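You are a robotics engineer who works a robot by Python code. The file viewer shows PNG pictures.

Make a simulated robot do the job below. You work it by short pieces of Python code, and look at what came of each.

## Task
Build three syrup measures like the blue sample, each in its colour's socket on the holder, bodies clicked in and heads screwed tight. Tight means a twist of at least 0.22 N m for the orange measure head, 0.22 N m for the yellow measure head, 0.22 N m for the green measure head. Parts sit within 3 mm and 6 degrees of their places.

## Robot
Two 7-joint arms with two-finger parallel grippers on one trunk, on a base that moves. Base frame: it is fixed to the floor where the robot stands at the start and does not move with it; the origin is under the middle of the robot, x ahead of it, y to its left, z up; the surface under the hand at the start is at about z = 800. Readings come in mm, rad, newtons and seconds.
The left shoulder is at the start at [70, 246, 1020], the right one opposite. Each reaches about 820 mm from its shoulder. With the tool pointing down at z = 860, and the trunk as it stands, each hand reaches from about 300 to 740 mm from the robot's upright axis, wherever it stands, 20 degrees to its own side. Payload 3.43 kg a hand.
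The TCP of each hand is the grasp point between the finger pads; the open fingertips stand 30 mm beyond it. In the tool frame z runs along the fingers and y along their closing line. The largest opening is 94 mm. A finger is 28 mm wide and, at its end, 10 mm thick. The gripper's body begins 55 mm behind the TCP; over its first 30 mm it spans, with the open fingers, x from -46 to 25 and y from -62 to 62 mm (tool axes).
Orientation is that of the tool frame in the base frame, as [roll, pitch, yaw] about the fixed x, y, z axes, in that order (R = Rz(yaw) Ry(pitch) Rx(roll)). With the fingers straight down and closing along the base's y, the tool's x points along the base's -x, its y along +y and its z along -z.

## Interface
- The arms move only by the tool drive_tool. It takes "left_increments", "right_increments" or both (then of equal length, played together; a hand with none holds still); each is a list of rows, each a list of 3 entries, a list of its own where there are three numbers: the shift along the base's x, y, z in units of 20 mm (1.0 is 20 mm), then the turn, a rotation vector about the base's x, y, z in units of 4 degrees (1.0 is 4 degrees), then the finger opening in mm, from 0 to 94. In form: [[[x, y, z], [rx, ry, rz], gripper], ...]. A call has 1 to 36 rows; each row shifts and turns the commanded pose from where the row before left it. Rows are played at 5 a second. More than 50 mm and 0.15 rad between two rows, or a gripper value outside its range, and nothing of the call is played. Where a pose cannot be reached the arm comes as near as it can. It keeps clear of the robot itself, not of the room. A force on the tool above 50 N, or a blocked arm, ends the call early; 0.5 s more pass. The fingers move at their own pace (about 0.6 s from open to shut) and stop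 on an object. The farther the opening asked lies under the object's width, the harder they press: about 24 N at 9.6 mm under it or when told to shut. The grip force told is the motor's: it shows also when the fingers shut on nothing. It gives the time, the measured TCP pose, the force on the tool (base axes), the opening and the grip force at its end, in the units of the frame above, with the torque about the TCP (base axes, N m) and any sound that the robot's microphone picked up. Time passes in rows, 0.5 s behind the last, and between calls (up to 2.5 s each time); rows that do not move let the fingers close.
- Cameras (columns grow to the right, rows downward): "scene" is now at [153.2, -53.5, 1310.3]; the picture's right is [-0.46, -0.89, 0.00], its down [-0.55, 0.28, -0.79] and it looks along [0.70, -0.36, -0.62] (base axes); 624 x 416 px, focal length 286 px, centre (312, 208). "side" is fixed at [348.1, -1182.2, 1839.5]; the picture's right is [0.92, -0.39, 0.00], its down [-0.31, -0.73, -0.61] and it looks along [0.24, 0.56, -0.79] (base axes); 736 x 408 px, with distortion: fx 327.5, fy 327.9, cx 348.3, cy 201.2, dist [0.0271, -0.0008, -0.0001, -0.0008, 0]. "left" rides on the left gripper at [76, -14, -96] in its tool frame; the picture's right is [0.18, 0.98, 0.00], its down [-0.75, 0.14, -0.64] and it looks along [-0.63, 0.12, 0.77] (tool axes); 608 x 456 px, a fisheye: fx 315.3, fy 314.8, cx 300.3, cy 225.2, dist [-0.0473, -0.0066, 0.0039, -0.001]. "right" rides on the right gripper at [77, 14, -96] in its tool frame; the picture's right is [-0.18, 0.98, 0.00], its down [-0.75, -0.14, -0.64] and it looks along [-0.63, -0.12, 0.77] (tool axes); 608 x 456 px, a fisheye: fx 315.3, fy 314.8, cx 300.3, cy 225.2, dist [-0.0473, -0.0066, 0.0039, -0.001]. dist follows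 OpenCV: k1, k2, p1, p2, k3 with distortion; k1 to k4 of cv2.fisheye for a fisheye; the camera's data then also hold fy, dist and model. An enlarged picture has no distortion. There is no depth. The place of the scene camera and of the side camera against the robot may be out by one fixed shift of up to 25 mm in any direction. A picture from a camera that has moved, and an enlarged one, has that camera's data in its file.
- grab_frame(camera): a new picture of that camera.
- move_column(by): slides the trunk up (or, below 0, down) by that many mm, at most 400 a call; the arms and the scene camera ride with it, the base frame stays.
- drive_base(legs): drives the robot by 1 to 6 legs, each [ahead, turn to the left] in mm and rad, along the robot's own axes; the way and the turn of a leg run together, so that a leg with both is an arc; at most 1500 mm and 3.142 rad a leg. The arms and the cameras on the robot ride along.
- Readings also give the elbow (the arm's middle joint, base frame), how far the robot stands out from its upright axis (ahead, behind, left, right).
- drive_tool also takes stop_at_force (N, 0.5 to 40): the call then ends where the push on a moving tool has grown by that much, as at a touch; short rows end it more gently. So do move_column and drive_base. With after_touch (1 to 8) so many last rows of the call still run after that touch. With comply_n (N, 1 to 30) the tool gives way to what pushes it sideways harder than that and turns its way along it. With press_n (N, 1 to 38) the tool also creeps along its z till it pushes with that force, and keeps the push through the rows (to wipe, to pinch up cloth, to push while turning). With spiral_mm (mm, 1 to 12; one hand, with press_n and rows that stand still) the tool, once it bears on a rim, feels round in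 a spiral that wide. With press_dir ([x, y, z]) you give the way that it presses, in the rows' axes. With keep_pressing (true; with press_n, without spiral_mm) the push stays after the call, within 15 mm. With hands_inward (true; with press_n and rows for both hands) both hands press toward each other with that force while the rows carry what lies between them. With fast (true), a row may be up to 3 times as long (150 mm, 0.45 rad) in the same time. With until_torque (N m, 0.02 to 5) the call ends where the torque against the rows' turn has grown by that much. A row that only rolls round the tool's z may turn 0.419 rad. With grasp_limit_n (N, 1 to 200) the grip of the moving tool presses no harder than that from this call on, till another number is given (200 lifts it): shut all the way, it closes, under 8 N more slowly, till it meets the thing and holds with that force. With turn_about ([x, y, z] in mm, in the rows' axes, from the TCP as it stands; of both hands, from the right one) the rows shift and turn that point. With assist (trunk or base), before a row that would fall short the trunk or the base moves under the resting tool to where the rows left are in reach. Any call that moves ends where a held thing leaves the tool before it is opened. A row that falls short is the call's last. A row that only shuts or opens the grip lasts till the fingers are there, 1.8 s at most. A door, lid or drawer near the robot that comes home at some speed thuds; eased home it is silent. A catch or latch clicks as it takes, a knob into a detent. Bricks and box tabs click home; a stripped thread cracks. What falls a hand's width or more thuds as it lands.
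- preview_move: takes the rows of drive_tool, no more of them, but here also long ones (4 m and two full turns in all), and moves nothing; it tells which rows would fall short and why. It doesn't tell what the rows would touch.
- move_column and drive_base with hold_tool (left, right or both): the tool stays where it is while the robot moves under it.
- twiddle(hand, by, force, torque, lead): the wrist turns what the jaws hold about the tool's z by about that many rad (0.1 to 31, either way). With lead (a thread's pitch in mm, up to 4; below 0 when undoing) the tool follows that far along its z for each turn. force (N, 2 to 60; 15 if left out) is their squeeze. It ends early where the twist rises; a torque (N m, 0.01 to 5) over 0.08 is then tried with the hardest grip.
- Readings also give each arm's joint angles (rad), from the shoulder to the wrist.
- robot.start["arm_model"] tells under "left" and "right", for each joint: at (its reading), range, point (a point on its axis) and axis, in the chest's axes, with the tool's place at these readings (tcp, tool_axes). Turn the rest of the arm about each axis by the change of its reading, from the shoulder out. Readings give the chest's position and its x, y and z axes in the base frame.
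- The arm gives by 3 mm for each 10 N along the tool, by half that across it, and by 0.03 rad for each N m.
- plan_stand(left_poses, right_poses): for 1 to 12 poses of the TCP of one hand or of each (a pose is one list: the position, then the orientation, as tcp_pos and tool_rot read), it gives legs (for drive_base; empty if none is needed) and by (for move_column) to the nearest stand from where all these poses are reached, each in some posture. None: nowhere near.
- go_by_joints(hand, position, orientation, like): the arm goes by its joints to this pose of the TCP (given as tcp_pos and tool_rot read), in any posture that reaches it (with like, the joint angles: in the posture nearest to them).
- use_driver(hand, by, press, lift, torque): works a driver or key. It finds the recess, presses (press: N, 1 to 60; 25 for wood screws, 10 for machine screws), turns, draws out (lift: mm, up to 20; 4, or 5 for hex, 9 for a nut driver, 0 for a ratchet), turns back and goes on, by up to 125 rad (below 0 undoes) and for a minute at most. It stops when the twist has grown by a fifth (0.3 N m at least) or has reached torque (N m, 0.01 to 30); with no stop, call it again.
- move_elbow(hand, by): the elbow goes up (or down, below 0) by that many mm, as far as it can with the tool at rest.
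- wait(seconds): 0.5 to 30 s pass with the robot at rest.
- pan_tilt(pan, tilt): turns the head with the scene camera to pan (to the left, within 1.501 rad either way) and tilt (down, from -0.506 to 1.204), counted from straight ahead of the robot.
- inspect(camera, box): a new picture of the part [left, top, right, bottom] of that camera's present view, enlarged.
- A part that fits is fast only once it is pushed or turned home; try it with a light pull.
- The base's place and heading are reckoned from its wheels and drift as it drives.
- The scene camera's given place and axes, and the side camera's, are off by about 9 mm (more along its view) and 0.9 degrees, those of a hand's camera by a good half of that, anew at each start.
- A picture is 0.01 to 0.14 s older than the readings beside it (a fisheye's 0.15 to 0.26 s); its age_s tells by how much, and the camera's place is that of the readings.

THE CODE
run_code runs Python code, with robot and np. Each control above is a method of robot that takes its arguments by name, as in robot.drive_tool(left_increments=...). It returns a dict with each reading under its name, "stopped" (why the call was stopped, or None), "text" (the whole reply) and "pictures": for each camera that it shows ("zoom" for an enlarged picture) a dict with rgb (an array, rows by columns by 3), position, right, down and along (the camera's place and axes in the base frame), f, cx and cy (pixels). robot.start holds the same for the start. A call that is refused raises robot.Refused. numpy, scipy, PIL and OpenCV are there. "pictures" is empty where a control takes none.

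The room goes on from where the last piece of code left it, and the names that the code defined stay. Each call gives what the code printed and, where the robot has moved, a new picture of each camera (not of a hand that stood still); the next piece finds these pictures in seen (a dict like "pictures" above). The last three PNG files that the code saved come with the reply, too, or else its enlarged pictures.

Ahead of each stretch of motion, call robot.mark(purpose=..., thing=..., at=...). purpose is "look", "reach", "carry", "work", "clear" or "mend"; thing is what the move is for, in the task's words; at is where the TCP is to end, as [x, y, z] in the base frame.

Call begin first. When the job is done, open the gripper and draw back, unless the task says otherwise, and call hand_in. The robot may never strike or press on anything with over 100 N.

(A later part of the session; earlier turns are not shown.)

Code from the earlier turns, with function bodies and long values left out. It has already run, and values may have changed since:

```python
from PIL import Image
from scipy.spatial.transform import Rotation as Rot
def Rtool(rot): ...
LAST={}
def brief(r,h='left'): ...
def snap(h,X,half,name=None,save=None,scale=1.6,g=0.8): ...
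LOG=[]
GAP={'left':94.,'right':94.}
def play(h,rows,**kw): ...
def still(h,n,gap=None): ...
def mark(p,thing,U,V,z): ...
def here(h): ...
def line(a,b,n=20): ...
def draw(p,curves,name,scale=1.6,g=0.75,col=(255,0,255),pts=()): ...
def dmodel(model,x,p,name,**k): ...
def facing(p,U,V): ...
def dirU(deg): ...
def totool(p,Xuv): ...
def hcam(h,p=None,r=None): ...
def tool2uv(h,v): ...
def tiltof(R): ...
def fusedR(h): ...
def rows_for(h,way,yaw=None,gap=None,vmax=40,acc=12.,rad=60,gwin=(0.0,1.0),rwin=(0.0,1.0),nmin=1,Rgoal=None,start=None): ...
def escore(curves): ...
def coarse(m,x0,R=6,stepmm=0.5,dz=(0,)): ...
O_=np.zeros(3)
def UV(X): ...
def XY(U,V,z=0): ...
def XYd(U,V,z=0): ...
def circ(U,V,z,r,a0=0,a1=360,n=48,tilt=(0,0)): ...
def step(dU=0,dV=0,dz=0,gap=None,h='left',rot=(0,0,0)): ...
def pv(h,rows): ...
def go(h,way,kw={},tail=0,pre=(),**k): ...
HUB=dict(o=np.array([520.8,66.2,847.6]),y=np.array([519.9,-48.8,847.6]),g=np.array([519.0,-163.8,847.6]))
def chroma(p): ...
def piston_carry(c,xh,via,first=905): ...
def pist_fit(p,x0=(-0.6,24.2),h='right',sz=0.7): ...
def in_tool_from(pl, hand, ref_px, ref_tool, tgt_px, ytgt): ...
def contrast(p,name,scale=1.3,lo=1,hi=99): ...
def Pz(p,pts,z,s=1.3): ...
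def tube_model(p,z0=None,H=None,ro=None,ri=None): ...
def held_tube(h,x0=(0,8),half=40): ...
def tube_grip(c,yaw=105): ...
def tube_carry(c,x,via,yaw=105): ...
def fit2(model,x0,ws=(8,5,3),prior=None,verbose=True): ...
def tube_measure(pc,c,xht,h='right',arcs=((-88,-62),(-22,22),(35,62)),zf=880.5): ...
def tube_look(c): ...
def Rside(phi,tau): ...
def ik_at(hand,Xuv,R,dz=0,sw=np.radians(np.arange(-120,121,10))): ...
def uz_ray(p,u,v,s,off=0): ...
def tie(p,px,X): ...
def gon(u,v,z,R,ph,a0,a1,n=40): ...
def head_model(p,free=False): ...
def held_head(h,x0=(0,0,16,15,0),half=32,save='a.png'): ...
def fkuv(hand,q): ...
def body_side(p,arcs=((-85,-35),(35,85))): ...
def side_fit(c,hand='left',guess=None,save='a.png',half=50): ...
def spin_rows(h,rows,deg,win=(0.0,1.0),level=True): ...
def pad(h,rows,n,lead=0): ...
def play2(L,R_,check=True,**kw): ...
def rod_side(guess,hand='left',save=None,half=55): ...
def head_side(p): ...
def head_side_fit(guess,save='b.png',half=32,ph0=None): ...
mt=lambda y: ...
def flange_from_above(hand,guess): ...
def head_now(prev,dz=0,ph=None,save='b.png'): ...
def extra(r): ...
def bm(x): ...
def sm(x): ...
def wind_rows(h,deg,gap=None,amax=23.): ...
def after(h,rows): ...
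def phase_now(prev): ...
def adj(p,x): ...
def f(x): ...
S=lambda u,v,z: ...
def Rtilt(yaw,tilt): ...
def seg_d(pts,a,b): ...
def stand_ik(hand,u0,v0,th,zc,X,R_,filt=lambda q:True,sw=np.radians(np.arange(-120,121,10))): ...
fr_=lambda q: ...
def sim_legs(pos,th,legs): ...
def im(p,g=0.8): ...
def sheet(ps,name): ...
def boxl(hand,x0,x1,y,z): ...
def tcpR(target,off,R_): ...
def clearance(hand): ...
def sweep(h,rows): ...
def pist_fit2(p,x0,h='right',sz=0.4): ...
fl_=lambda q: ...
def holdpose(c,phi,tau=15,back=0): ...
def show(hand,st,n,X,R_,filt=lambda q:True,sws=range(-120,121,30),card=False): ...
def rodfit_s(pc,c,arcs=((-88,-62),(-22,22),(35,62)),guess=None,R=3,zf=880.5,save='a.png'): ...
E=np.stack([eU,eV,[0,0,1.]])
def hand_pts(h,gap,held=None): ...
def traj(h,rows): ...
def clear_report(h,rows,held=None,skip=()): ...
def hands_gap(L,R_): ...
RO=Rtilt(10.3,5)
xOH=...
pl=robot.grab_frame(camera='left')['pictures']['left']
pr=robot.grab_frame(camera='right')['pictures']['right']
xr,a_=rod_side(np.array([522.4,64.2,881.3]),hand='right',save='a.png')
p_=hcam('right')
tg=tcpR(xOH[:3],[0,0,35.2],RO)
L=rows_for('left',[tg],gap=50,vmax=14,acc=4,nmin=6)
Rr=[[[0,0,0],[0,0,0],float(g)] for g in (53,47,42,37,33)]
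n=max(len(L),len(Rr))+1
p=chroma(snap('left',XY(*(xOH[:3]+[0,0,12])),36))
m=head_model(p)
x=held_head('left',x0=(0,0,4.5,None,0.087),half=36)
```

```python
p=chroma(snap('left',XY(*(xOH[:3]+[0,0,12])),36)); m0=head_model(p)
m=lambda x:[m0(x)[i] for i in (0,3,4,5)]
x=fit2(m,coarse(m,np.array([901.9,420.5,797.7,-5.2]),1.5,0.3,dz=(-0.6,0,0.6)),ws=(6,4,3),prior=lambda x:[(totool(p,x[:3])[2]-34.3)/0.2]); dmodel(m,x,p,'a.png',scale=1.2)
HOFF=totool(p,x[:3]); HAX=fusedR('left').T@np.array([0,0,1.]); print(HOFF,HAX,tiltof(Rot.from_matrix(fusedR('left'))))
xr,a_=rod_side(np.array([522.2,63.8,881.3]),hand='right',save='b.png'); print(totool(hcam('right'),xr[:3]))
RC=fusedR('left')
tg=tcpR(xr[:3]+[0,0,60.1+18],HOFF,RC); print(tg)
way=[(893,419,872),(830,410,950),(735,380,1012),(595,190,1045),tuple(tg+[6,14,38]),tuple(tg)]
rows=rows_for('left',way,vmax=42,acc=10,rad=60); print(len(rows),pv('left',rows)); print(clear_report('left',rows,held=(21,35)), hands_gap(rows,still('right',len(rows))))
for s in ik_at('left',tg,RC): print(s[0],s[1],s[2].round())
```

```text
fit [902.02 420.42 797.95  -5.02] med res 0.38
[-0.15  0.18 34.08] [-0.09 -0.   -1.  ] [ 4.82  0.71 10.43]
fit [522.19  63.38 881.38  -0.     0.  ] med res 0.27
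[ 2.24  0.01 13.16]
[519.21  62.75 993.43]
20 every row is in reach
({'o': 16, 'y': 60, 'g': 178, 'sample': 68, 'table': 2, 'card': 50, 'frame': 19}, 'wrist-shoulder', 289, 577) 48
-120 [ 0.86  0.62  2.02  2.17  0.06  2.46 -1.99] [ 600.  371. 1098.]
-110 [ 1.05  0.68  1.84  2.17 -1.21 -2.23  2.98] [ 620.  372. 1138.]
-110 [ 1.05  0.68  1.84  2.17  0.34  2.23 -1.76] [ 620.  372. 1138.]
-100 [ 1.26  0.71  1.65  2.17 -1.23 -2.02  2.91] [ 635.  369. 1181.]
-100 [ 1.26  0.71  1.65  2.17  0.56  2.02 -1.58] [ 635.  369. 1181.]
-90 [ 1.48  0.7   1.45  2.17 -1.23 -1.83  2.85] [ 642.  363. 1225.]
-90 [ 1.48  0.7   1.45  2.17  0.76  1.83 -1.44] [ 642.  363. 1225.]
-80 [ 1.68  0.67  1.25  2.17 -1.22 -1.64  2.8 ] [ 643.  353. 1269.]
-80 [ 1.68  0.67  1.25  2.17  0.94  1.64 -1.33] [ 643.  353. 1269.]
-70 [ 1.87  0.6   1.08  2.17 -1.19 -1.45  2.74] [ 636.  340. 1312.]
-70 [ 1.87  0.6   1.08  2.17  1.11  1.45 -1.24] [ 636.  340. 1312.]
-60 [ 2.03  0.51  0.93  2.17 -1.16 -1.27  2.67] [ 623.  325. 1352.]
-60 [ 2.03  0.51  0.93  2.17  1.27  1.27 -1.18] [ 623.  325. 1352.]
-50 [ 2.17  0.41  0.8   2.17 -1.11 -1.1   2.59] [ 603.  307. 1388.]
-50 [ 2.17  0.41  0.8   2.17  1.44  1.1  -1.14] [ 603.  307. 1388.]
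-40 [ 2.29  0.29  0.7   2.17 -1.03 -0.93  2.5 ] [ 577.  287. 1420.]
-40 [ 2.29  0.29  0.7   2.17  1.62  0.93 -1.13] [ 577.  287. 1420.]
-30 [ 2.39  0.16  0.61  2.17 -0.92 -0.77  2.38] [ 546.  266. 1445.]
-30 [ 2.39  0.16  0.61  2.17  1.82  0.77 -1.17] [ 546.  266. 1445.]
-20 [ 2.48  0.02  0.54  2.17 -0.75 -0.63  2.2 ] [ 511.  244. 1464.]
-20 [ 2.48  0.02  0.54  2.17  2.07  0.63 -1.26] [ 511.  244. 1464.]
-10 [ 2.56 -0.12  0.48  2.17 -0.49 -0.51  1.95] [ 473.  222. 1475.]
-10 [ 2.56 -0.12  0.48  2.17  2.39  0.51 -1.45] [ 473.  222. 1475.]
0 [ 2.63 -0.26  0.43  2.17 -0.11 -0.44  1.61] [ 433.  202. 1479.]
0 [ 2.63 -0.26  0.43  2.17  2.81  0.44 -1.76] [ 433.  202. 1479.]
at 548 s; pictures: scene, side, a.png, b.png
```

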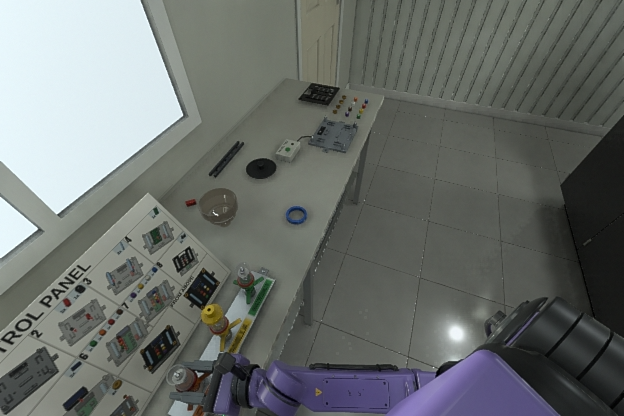

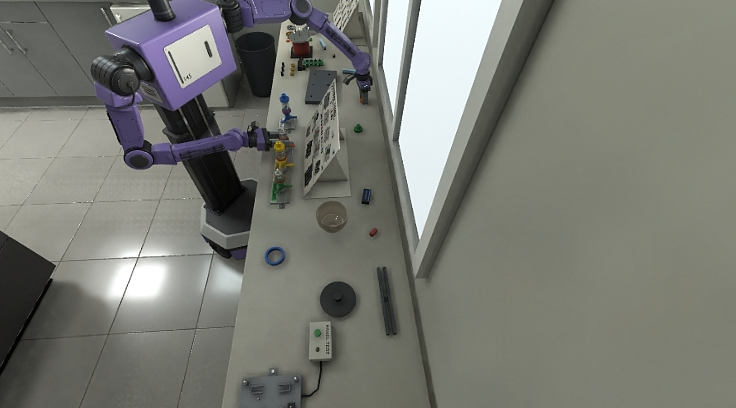

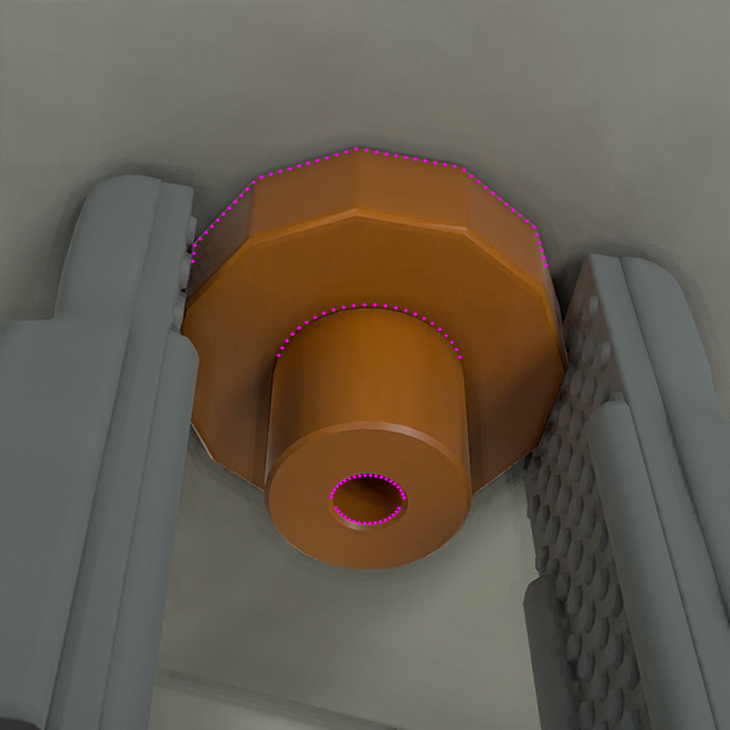

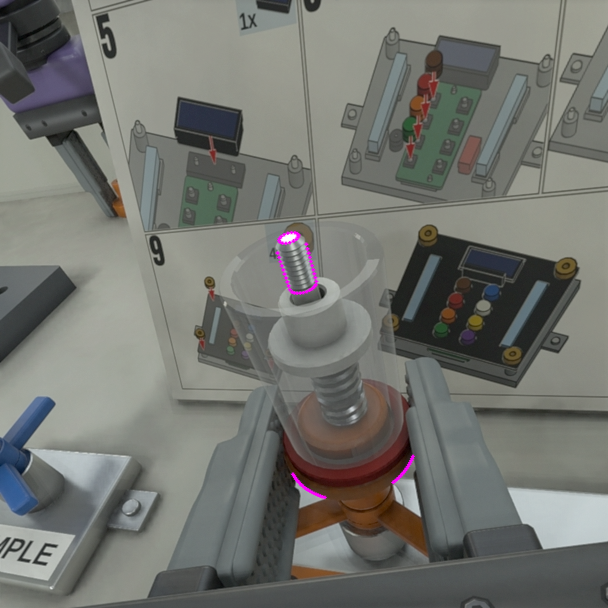

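```python
tg=tcpR(xr[:3]+[0,0,60.1+11],HOFF,RC)
way=[(892,419,872),(828,410,950),(735,380,1012),(595,190,1045),tuple(tg+[4,10,42]),tuple(tg)]
rows=rows_for('left',way,vmax=42,acc=9,rad=60); print(len(rows),clear_report('left',rows,held=(21,35)))
mark('carry','orange measure head',*tcpR(xr[:3]+[0,0,58.5],HOFF,RC))
r=go('left',way,vmax=42,acc=9,rad=60); print(clearance('left'))
p=snap('right',XY(*(xr[:3]+[0,0,62])),40,save='a.png',scale=1.4)
```

```text
20 ({'o': 9, 'y': 58, 'g': 176, 'sample': 69, 'table': 1, 'card': 52, 'frame': 19}, 'wrist-shoulder', 289, 578)
stopped: None | t 552.3 | UV [518.87  60.98 988.1 ] rot [-3.137, 0.084, 2.976] F [0.2, 0.4, -1.0] T [0.02, -0.04, 0.03] gap 40.0 grip 16.2 q [1.81, 0.609, 1.108, 2.161, -1.223, -1.482, 2.747] chest 1253.2
    ["left joints allow a turn about the tool's z of: [5.934, -1.396]", 'stops so far: 2']
   elbow [ 639.43  338.55 1300.6 ]
('elbow', array([ 637.,  342., 1300.]), 'wrist', array([ 502.,   60., 1177.]), 'forearm to card top', 255, 'upper', 294)
at 552 s; pictures: scene, left, side, a.png
```

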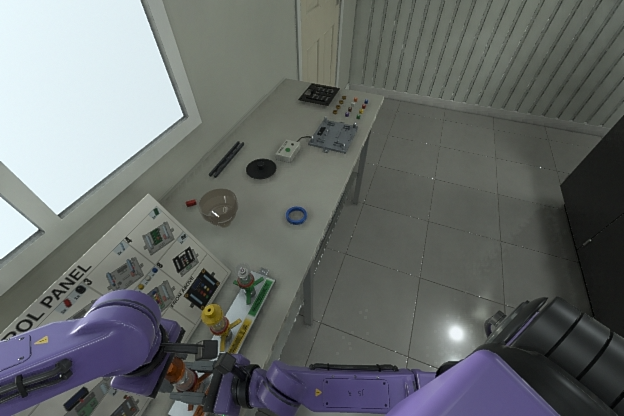

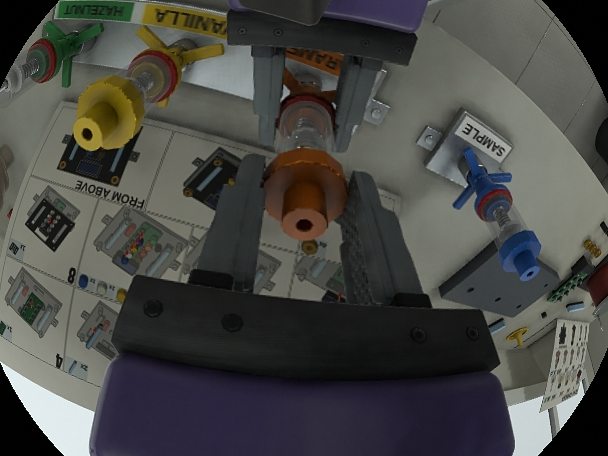

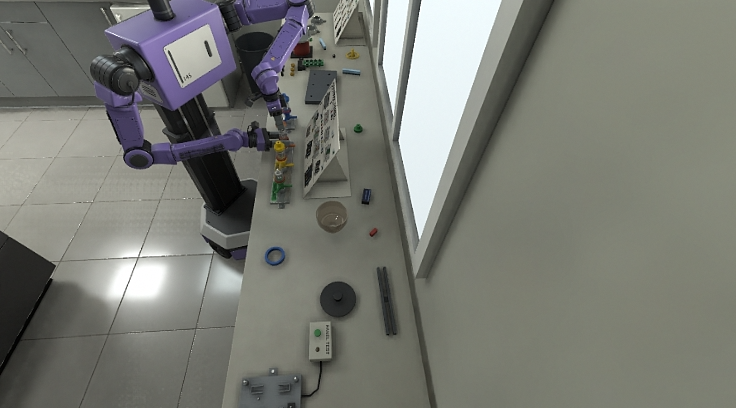

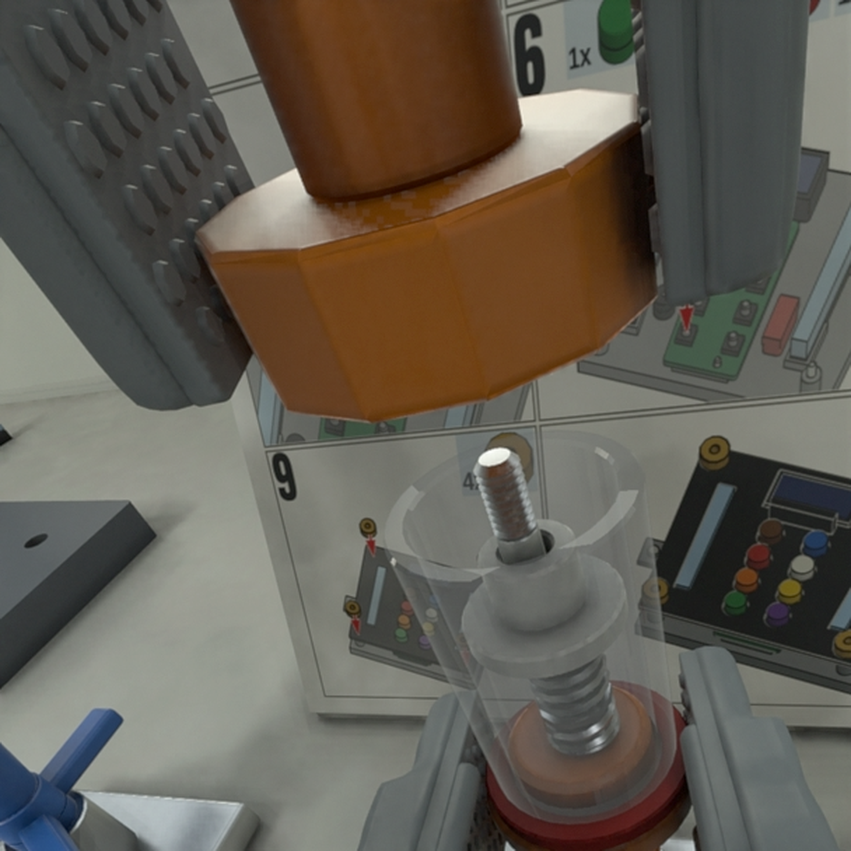

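```python
def head_side2(p,arc=(-60,60)):
    def m(x):
        u,v,z0,ph=x[:4]; a=facing(p,u,v); tl=x[4:6] if len(x)>4 else (0,0)
        def T(X,dz):
            Q=(X-O_)@E.T; du=Q[:,0]-u; dv=Q[:,1]-v; return (p,X+XYd(tl[0]*dz,tl[1]*dz)+np.outer(-du*tl[0]-dv*tl[1],[0,0,1.]))
        out=[T(gon(u,v,z0+0.3,20.9,ph,a+arc[0],a+arc[1],60),0),T(gon(u,v,z0+11.9,20.45,ph,a-55,a+55,44),12),T(circ(u,v,z0+12,10.02,a-75,a+75,24),12)]
        c=UV(p['position']); d=np.hypot(c[0]-u,c[1]-v); an=np.degrees(np.arccos(10.0/d))
        for s in (an,-an):
            e=10.0*dirU(a+s); out.append((p,line(np.array([u+tl[0]*13.5,v+tl[1]*13.5,z0+13.5])+e,np.array([u+tl[0]*21,v+tl[1]*21,z0+21])+e,12)))
        return out
    return m
def head_fit2(guess,hand='right',ph0=None,Rr=(3,3,3),arc=(-60,60),save='a.png',tl0=(0,0),tls=0.006,parts=None):
    p=chroma(snap(hand,XY(*(np.array(guess[:3])+[0,0,-2])),36)); m0=head_side2(p,arc); m=m0 if parts is None else (lambda x:[m0(x)[i] for i in parts]); best=(-1,None)
    for ph_ in (np.arange(0,30,2.) if ph0 is None else [ph0]):
        for du in np.arange(-Rr[0],Rr[0]+.01,1.):
            for dv in np.arange(-Rr[1],Rr[1]+.01,0.5):
                for dz in np.arange(-Rr[2],Rr[2]+.01,0.5):
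                    x=np.r_[np.array(guess[:3])+[du,dv,dz],ph_]; s=escore(m(x)[:1])
                    if s>best[0]: best=(s,x)
    x=fit2(m,np.r_[best[1],tl0],ws=(12,8,4,2.5),prior=lambda x:[(x[4]-tl0[0])/tls,(x[5]-tl0[1])/tls]); dmodel(m,x,p,save,scale=1.3); return x,p
g=tool2uv('left',HOFF); print(g)
xh,p=head_fit2(g,ph0=25.,arc=(-55,70))
mb=body_side(p,arcs=((-75,-35),(25,55)))
xr2,a_=rod_side(xr[:3],hand='right',save='b.png'); print('head-tip',xh[:3]-xr2[:3]-[0,0,60.1])
```

```text
[521.82  61.55 954.15]
fit [520.98  61.89 955.93  25.08  -0.     0.  ] med res 0.40
fit [522.11  63.19 881.39  -0.     0.  ] med res 0.26
head-tip [-1.13 -1.3  14.44]
at 552 s; pictures: a.png, b.png
```

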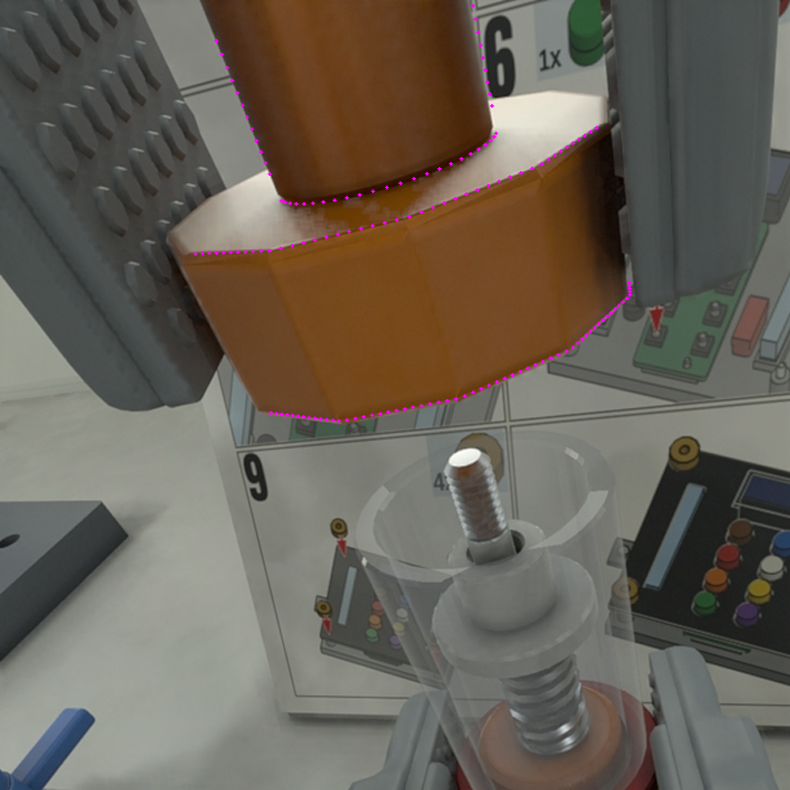

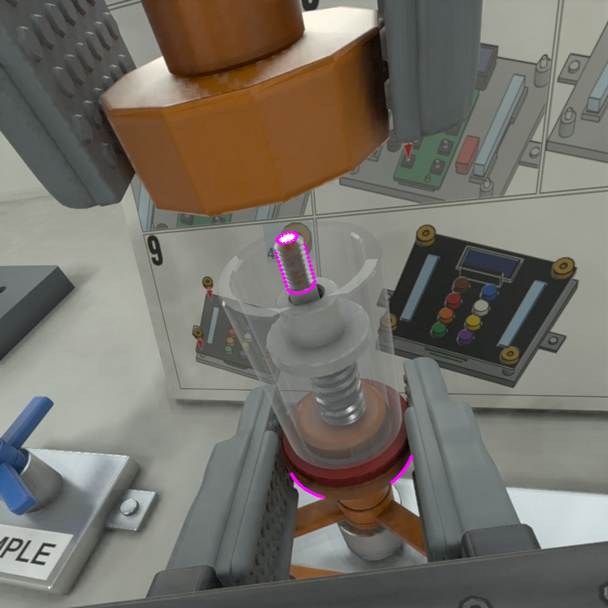

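```python
xRod=xr2.copy(); TIP=xRod[:3]+[0,0,60.1]
r=play('left',[step(0.5,0.6,-3),step(0.5,0.6,-4.5),step(0.1,0.1,-3),step(0,0,-1.5)],stop_at_force=4)
xh,p=head_fit2(TIP+[0,0,2.4],ph0=25.,arc=(-55,70),Rr=(1,1.5,2)); print('head-tip',xh[:3]-TIP)
```

```text
stopped: None | t 553.8 | UV [520.41  62.29 976.2 ] rot [-3.139, 0.084, 2.973] F [0.2, 0.1, -0.1] T [0.02, -0.01, 0.02] gap 40.0 grip 16.0 q [1.789, 0.606, 1.089, 2.149, -1.26, -1.459, 2.742] chest 1253.2
    ["left joints allow a turn about the tool's z of: [5.934, -0.349]", 'stops so far: 2']
fit [522.11  62.35 944.89  26.14  -0.01  -0.01] med res 0.46
head-tip [-0.   -0.84  3.4 ]
at 554 s; pictures: scene, left, side, a.png
```

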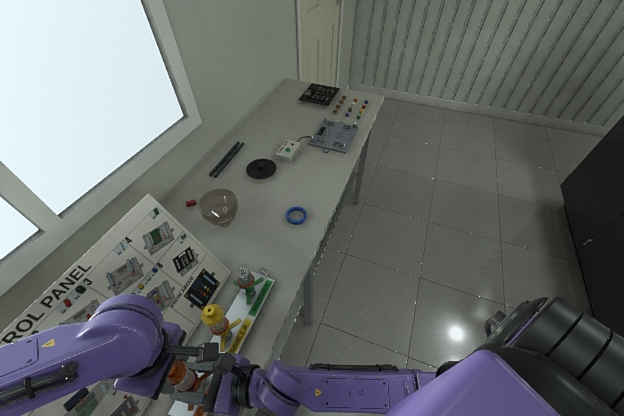

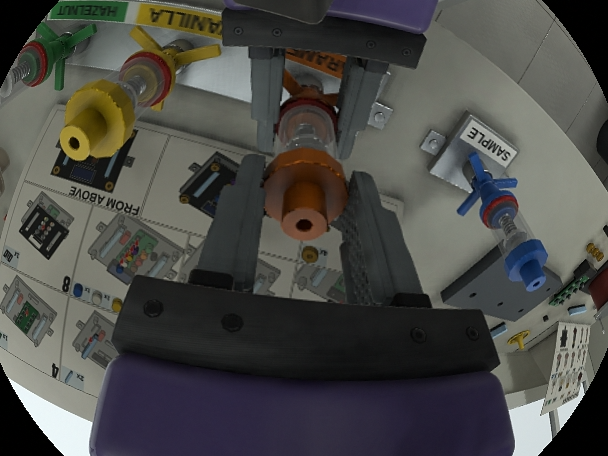

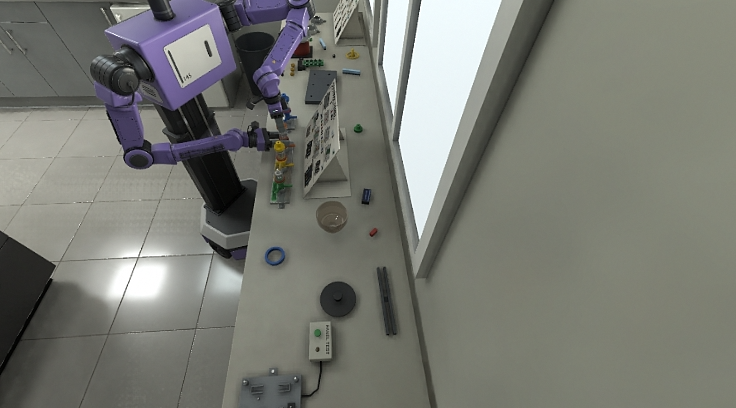

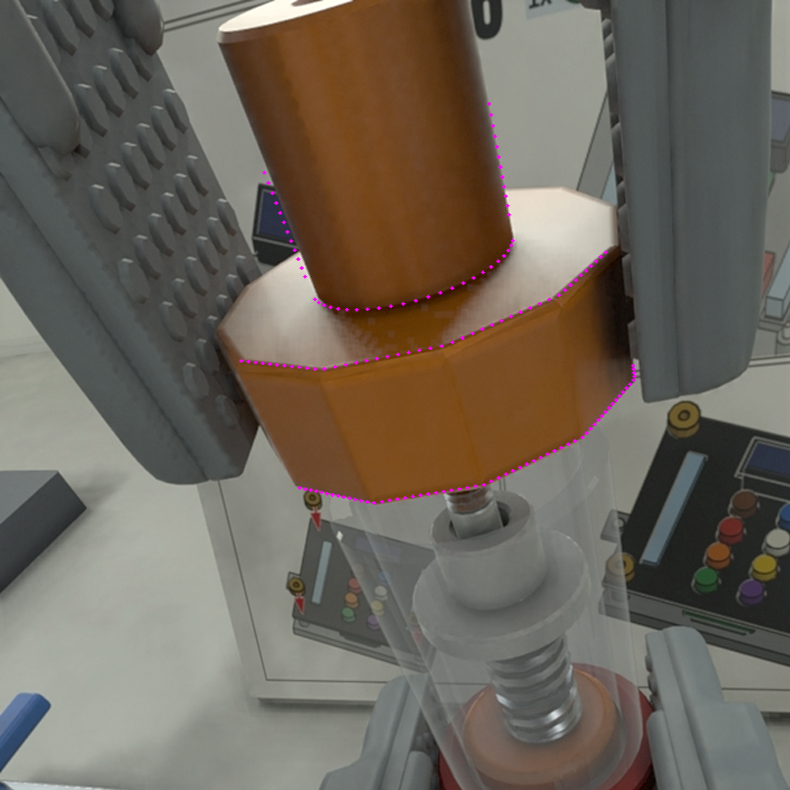

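```python
def boss_lines(p,x,r):
    u,v,z0=x[:3]; tl=x[4:6]; a=facing(p,u,v); c=UV(p['position']); d=np.hypot(c[0]-u,c[1]-v); an=np.degrees(np.arccos(r/d)); out=[]
    for s in (an,-an):
        e=r*dirU(a+s); out.append((p,line(np.array([u+tl[0]*19,v+tl[1]*19,z0+19])+e,np.array([u+tl[0]*28.5,v+tl[1]*28.5,z0+28.5])+e,16)))
    return out
m0=head_side2(p,(-55,70))
m=lambda x:m0(x[:6])[:2]+boss_lines(p,x,x[6])
x=fit2(m,np.r_[xh,9.6],ws=(8,4,2.5),prior=lambda x:[x[4]/0.01,x[5]/0.01]); dmodel(m,x,p,'a.png',scale=1.3); print(x[:3]-TIP,np.degrees(x[4:6]))
xr3,a_=rod_side(xr[:3],hand='right',save=None); print(xr3[:3]-xRod[:3])
print(tool2uv('left',HOFF)-TIP)
```

```text
fit [522.26  62.21 944.85  25.33  -0.01  -0.     9.75] med res 0.27
[ 0.15 -0.97  3.36] [-0.44 -0.25]
fit [523.18  64.75 881.22  -0.    -0.  ] med res 0.54
[ 1.07  1.57 -0.17]
[ 1.24 -0.27  0.76]
at 554 s; pictures: a.png
```

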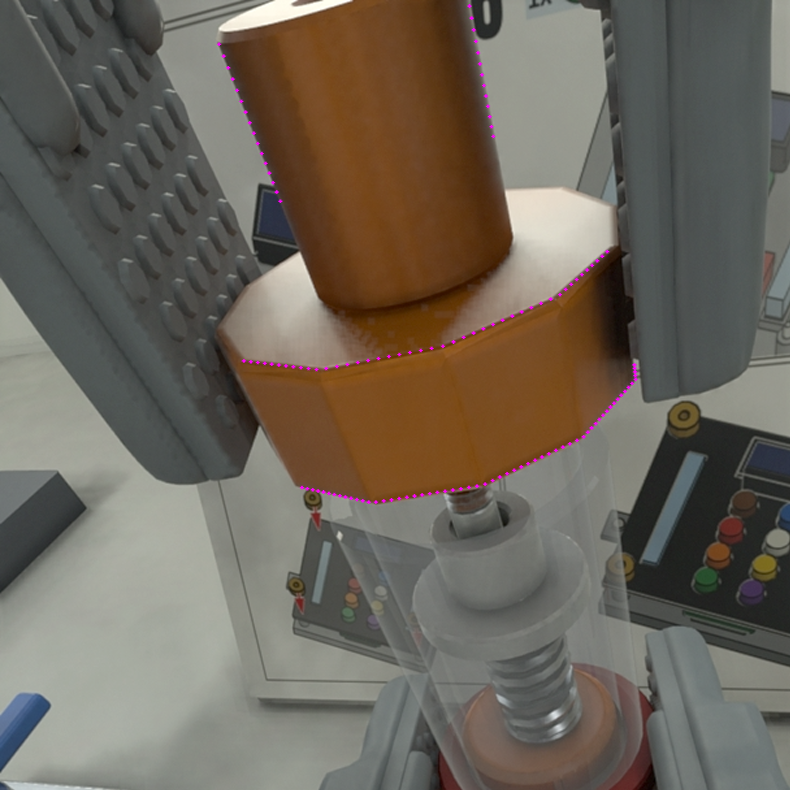

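```python
r_=LOG[-2]; print(r_['clock'],UV(r_['right_tcp_pos']),here('right'))
TIPT=Rtool(r_['right_tool_rot']).T@(XY(*TIP)-np.array(r_['right_tcp_pos'])); print(TIPT)
def tipnow(): return tool2uv('right',TIPT)
print(x[:3]-tipnow())
def head_fit3(guess,ph0=None,Rr=(1,1.5,2),arc=(-55,60),save='a.png',boss=True):
    p=chroma(snap('right',XY(*(np.array(guess[:3])+[0,0,-2])),40)); m0=head_side2(p,arc); best=(-1,None)
    m=(lambda x:m0(x)[:2]+boss_lines(p,x,9.75)) if boss else (lambda x:m0(x)[:2])
    for ph_ in (np.arange(0,30,1.5) if ph0 is None else [ph0]):
        for du in np.arange(-Rr[0],Rr[0]+.01,1.):
            for dv in np.arange(-Rr[1],Rr[1]+.01,0.5):
                for dz in np.arange(-Rr[2],Rr[2]+.01,0.4):
                    x=np.r_[np.array(guess[:3])+[du,dv,dz],ph_]; s=escore(m0(x)[:1])
                    if s>best[0]: best=(s,x)
    x=fit2(m,np.r_[best[1],0,0],ws=(10,6,4,2.5),prior=lambda x:[x[4]/0.01,x[5]/0.01]); dmodel(m,x,p,save,scale=1.2); print('head-tip',x[:3]-tipnow(),'phase',round(x[3]%30,1),'tilt deg',np.degrees(x[4:6])); return x
# check the tip's place with the part of the rod still in sight
p=chroma(snap('right',XY(*(tipnow()-[0,0,22])),26)); t=tipnow(); a=facing(p,t[0],t[1])
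m=lambda y:[(p,line(np.r_[y[:2],t[2]-13.5]+rr*dirU(a+s),np.r_[y[:2],t[2]-10.3]+rr*dirU(a+s),8)) for s in (90,-90) for rr in (y[2],)]
draw(p,[c for _,c in m(np.r_[t[:2],2.9])]+[circ(t[0],t[1],t[2]-9.9,3.0,a-60,a+60,10)],'b.png',scale=1.3);
```

```text
552.3 [509.31  59.76 882.6 ] [509.28  59.85 882.6 ]
[60.32  0.01 -2.32]
[ 0.18 -1.04  3.36]
at 554 s; pictures: b.png
```

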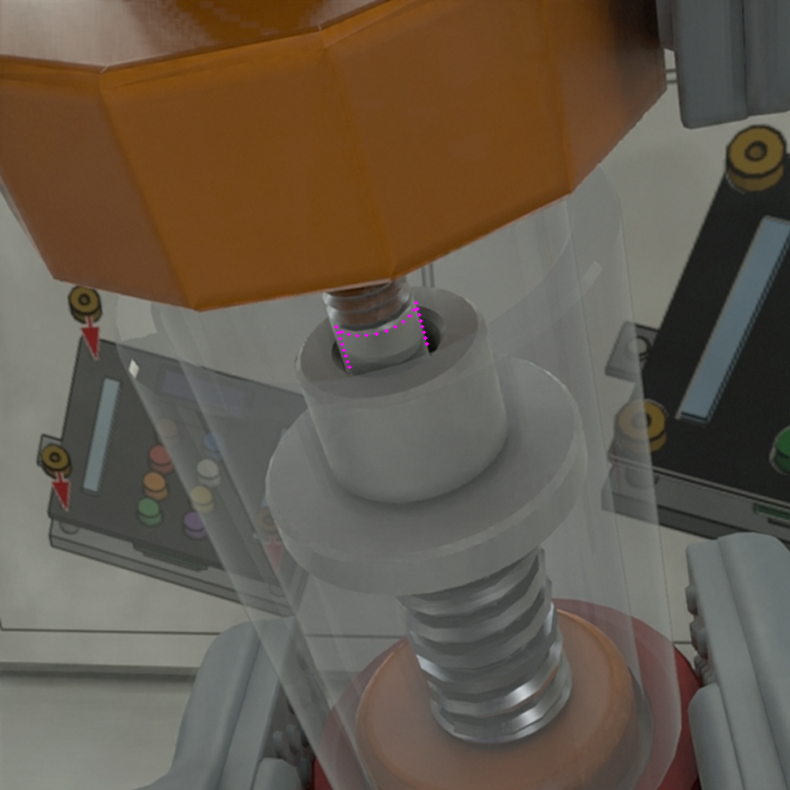

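```python
r=play('left',[step(-0.1,0.8,-0.8),step(0,0.3,-1.2)]+[step(0,0,-0.8)]*7,stop_at_force=3.5); print(r['right_ft_force'])
xh=head_fit3(tipnow()+[0,0,-1.5],ph0=25.)
```

```text
stopped: stopped in row 7 (left hand): the force on the tool changed by as much as was asked; the commanded pose now lies on the row's line, as far along as the tool got | t 555.6 | UV [519.49  63.66 973.2 ] rot [-3.137, 0.084, 2.973] F [-0.2, -0.3, 0.8] T [-0.01, 0.05, -0.03] gap 40.0 grip 15.5 q [1.787, 0.606, 1.082, 2.152, -1.271, -1.45, 2.742] chest 1253.2
    ["left joints allow a turn about the tool's z of: [5.934, -0.349]", 'stops so far: 2', "stopped in row 7 (left hand): the force on the tool changed by as much as was asked; the commanded pose now lies on the row's line, as far along as the tool got"]
[-0.1, 0.8, 0.6]
fit [521.54  63.58 941.06  24.97  -0.     0.  ] med res 0.29
head-tip [-0.7  -0.14 -0.42] phase 25.0 tilt deg [-0.2   0.03]
at 556 s; pictures: scene, side, a.png
```

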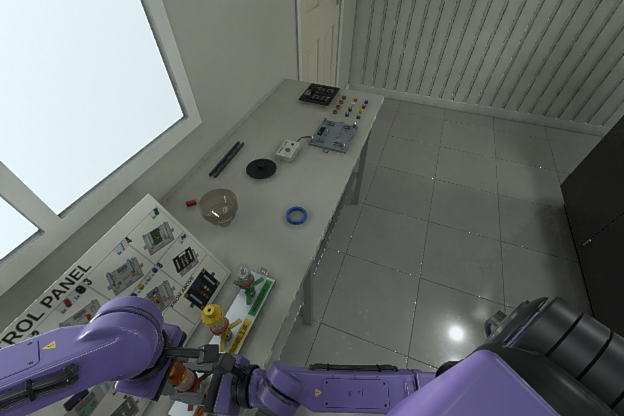

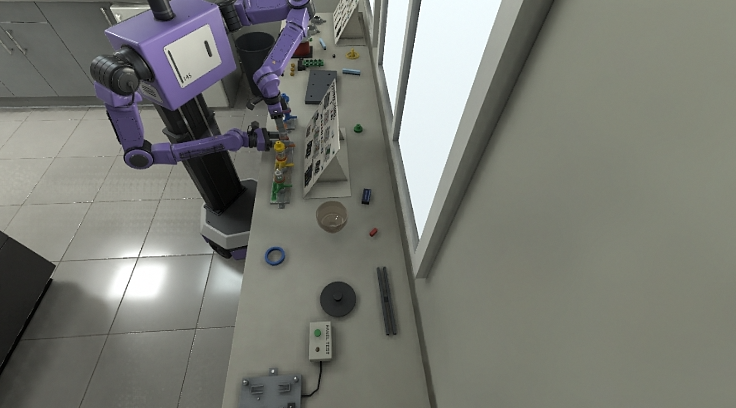

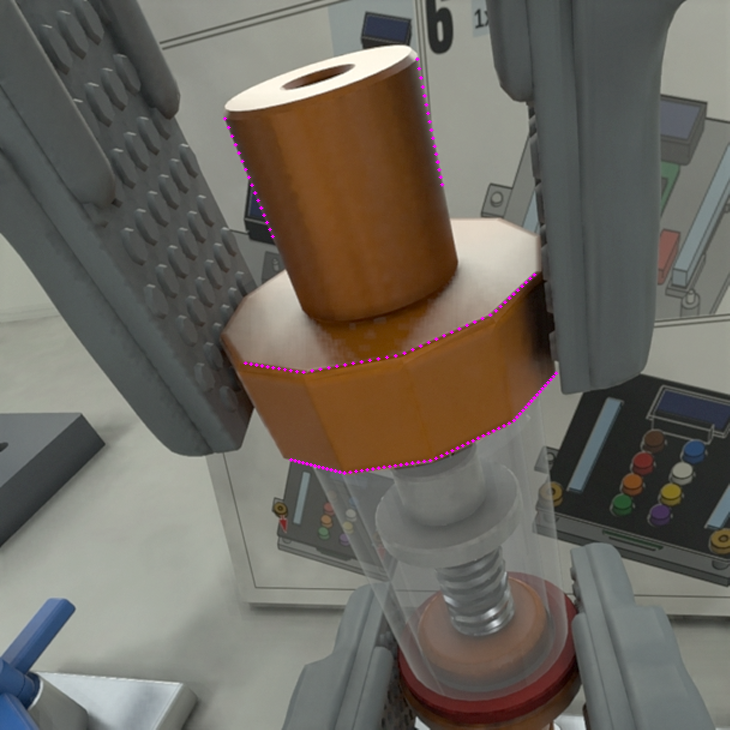

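```python
mark('work','orange measure head',*(here('left')-[0,0,5]))
r=play('left',[step(0.7,0.1,0)]+still('left',4),press_n=3.5,press_dir=[0,0,-1]); print(r['right_ft_force'])
xh=head_fit3(tipnow()+[0,0,-1.5],ph0=25.)
```

```text
stopped: None | t 556.8 | UV [519.87  63.79 973.2 ] rot [-3.137, 0.082, 2.973] F [-1.3, -0.2, 2.9] T [0.04, 0.1, -0.03] gap 40.0 grip 16.0 q [1.787, 0.609, 1.08, 2.152, -1.271, -1.447, 2.737] chest 1253.2
    ["left joints allow a turn about the tool's z of: [5.934, -0.349]", 'stops so far: 2']
[1.1, 0.0, 0.5]
fit [521.04  65.02 940.77  25.21  -0.    -0.  ] med res 0.31
head-tip [-0.7  -0.11 -0.42] phase 25.2 tilt deg [-0.14 -0.03]
at 557 s; pictures: scene, side, a.png
```

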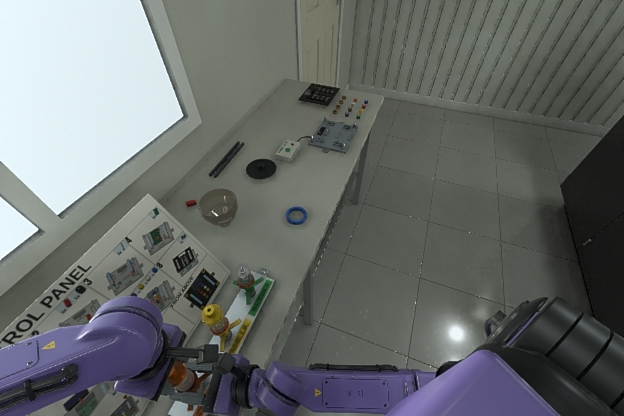

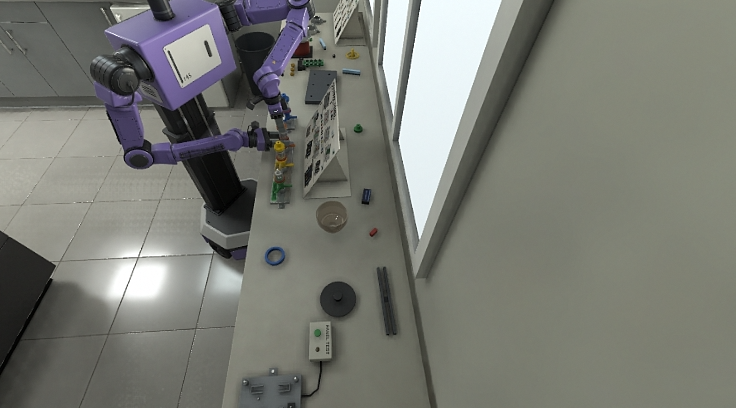

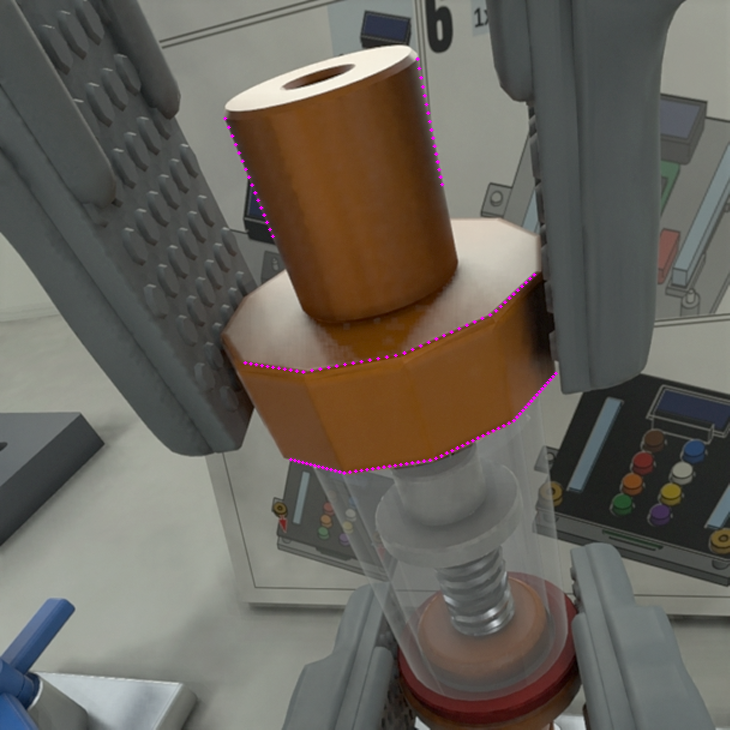

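```python
def turn_rows(deg,amax=8.,first=(0,0,0)):
    n=int(np.ceil(abs(deg)/amax+0.8)); w=np.ones(n); w[0]=w[-1]=0.6; w/=w.sum()
    rows=[step(rot=(0,0,deg*a)) for a in w]; rows[0]=step(*first,rot=(0,0,deg*w[0])); return rows
piv=fusedR('left')@HOFF; print(piv)
rows=turn_rows(-120,first=(-0.4,0,0)); print(pv('left',rows), hands_gap(rows,still('right',len(rows))), clear_report('left',rows,skip=('o',)))
r=play('left',rows,press_n=4,press_dir=[0,0,-1],turn_about=[float(a) for a in piv],until_torque=0.2); print(r['right_ft_force'],r['right_torque'])
p=snap('right',XY(*tipnow()),40,save='b.png',scale=1.2)
```

```text
[  2.88  -0.38 -33.96]
every row is in reach 28 ({'y': 57, 'g': 174, 'sample': 105, 'table': 141, 'card': 114, 'frame': 373}, 'wrist-shoulder', 342, 351)
stopped: None | t 560.6 | UV [522.    67.01 972.1 ] rot [-3.137, 0.091, 0.884] F [-1.9, 0.3, 3.1] T [0.0, 0.21, 0.02] gap 40.0 grip 16.8 q [1.723, 0.744, 1.131, 2.171, -1.297, -1.346, 0.497] chest 1253.2
    ["left joints allow a turn about the tool's z of: [3.491, -4.014]", 'stops so far: 2']
[1.1, 0.3, 0.2] [0.0, 0.0, -0.01]
at 561 s; pictures: scene, left, side, b.png
```

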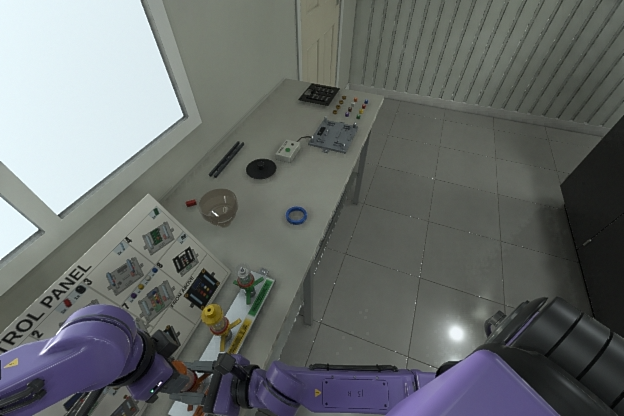

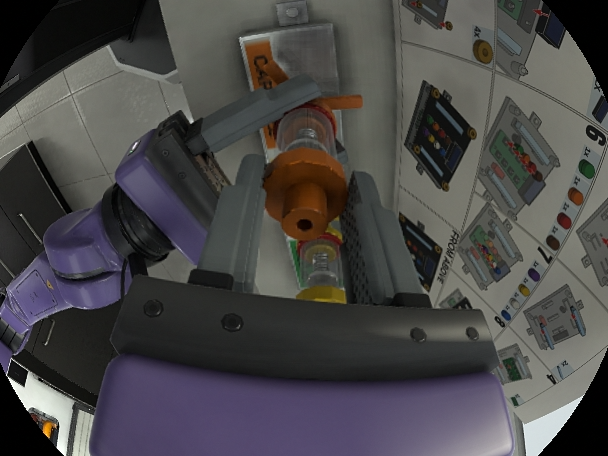

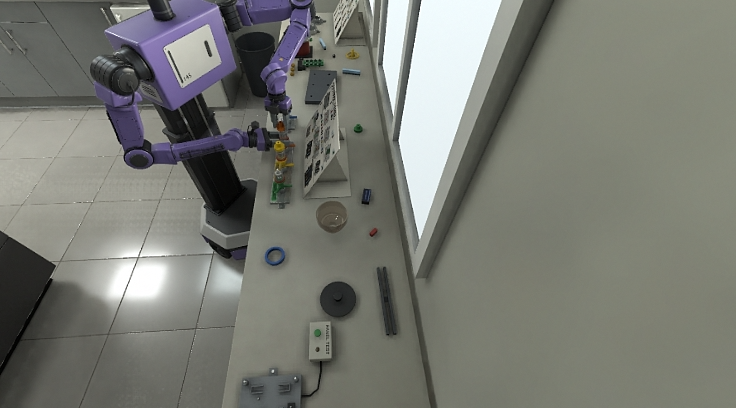

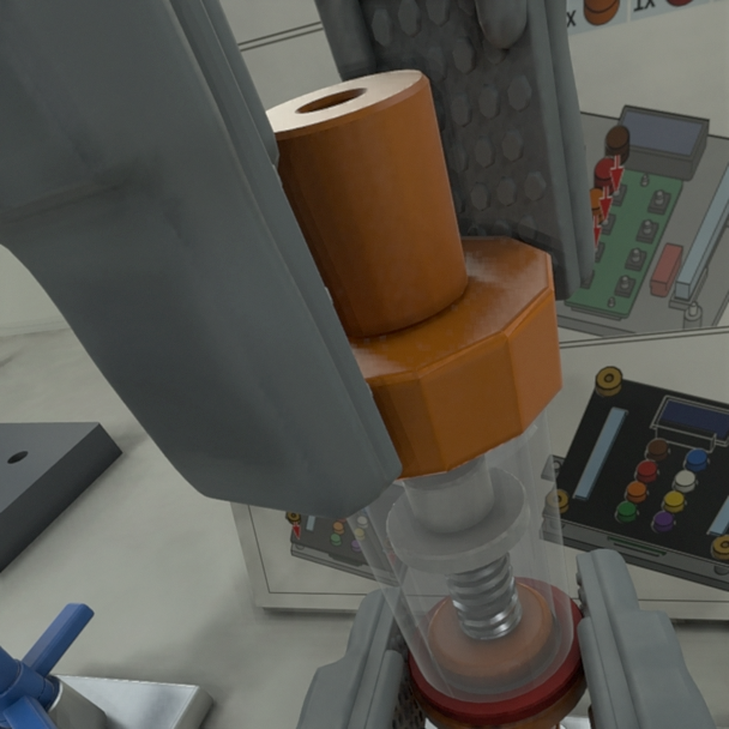

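```python
def head_part(guess,a0,a1,ph0=None,save='a.png',side=None):
    p=chroma(snap('right',XY(*(np.array(guess[:3])+[0,0,0])),40)); a=facing(p,guess[0],guess[1])
    def m(x):
        u,v,z0,ph=x[:4]
        out=[(p,gon(u,v,z0+0.3,20.9,ph,a+a0,a+a1,40)),(p,gon(u,v,z0+11.9,20.45,ph,a+a0,a+a1,34)),(p,circ(u,v,z0+30,3.55,0,355,24)),(p,circ(u,v,z0+29.9,9.3,a+a0,a+a1+100,24))]
        if side is not None: out.append(boss_lines(p,np.r_[x[:4],0,0],9.75)[side])
        return out
    best=max(((escore(m(np.r_[np.array(guess[:3])+[0,dv,dz],ph_])),np.r_[np.array(guess[:3])+[0,dv,dz],ph_]) for ph_ in (np.arange(0,30,1.5) if ph0 is None else [ph0]) for dz in np.arange(-2,2.1,0.25) for dv in (-1,-0.5,0,0.5,1)),key=lambda a:a[0])[1]
    x=fit2(m,best,ws=(6,4,2.5),prior=lambda x:[(x[0]-guess[0])/0.3]); dmodel(m,x,p,save,scale=1.2); print('head-tip',x[:3]-tipnow(),'phase',round(x[3]%30,1)); return x
xh=head_part(tipnow()+[-0.7,-0.1,-1.2],-8,72,side=0)
```

```text
fit [522.07  65.39 939.58  27.37] med res 0.57
head-tip [ 0.26  0.2  -1.61] phase 27.4
at 561 s; pictures: a.png
```

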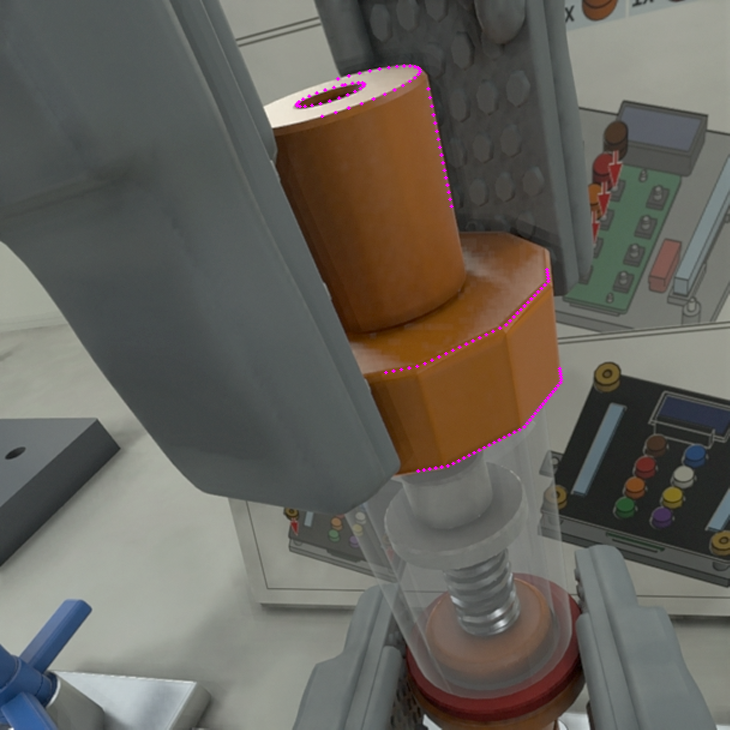

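```python
piv=fusedR('left')@HOFF
rows=turn_rows(-180,first=(-0.4,0,0)); print(pv('left',rows), hands_gap(rows,still('right',len(rows))), clear_report('left',rows,skip=('o',)))
assert hands_gap(rows,still('right',len(rows)))>18
r=play('left',rows,press_n=4,press_dir=[0,0,-1],turn_about=[float(a) for a in piv],until_torque=0.2); print(r['right_ft_force'],r['right_torque'],tiltof(Rot.from_matrix(fusedR('left'))))
p=snap('right',XY(*tipnow()),40,save='b.png',scale=1.2)
```

```text
every row is in reach 27 ({'y': 60, 'g': 146, 'sample': 102, 'table': 140, 'card': 96, 'frame': 322}, 'wrist-shoulder', 347, 372)
stopped: None | t 565.9 | UV [520.69  61.54 971.4 ] rot [3.136, 0.086, -2.263] F [-0.5, 2.0, 3.7] T [0.07, 0.1, 0.06] gap 40.0 grip 16.0 q [1.618, 0.63, 1.246, 2.073, -1.168, -1.648, -2.505] chest 1253.2
    ["left joints allow a turn about the tool's z of: [0.524, -6.283]", 'stops so far: 2']
[1.3, -3.2, -0.2] [0.19, 0.01, -0.06] [ 1.25  4.74 70.3 ]
at 566 s; pictures: scene, left, side, b.png
```

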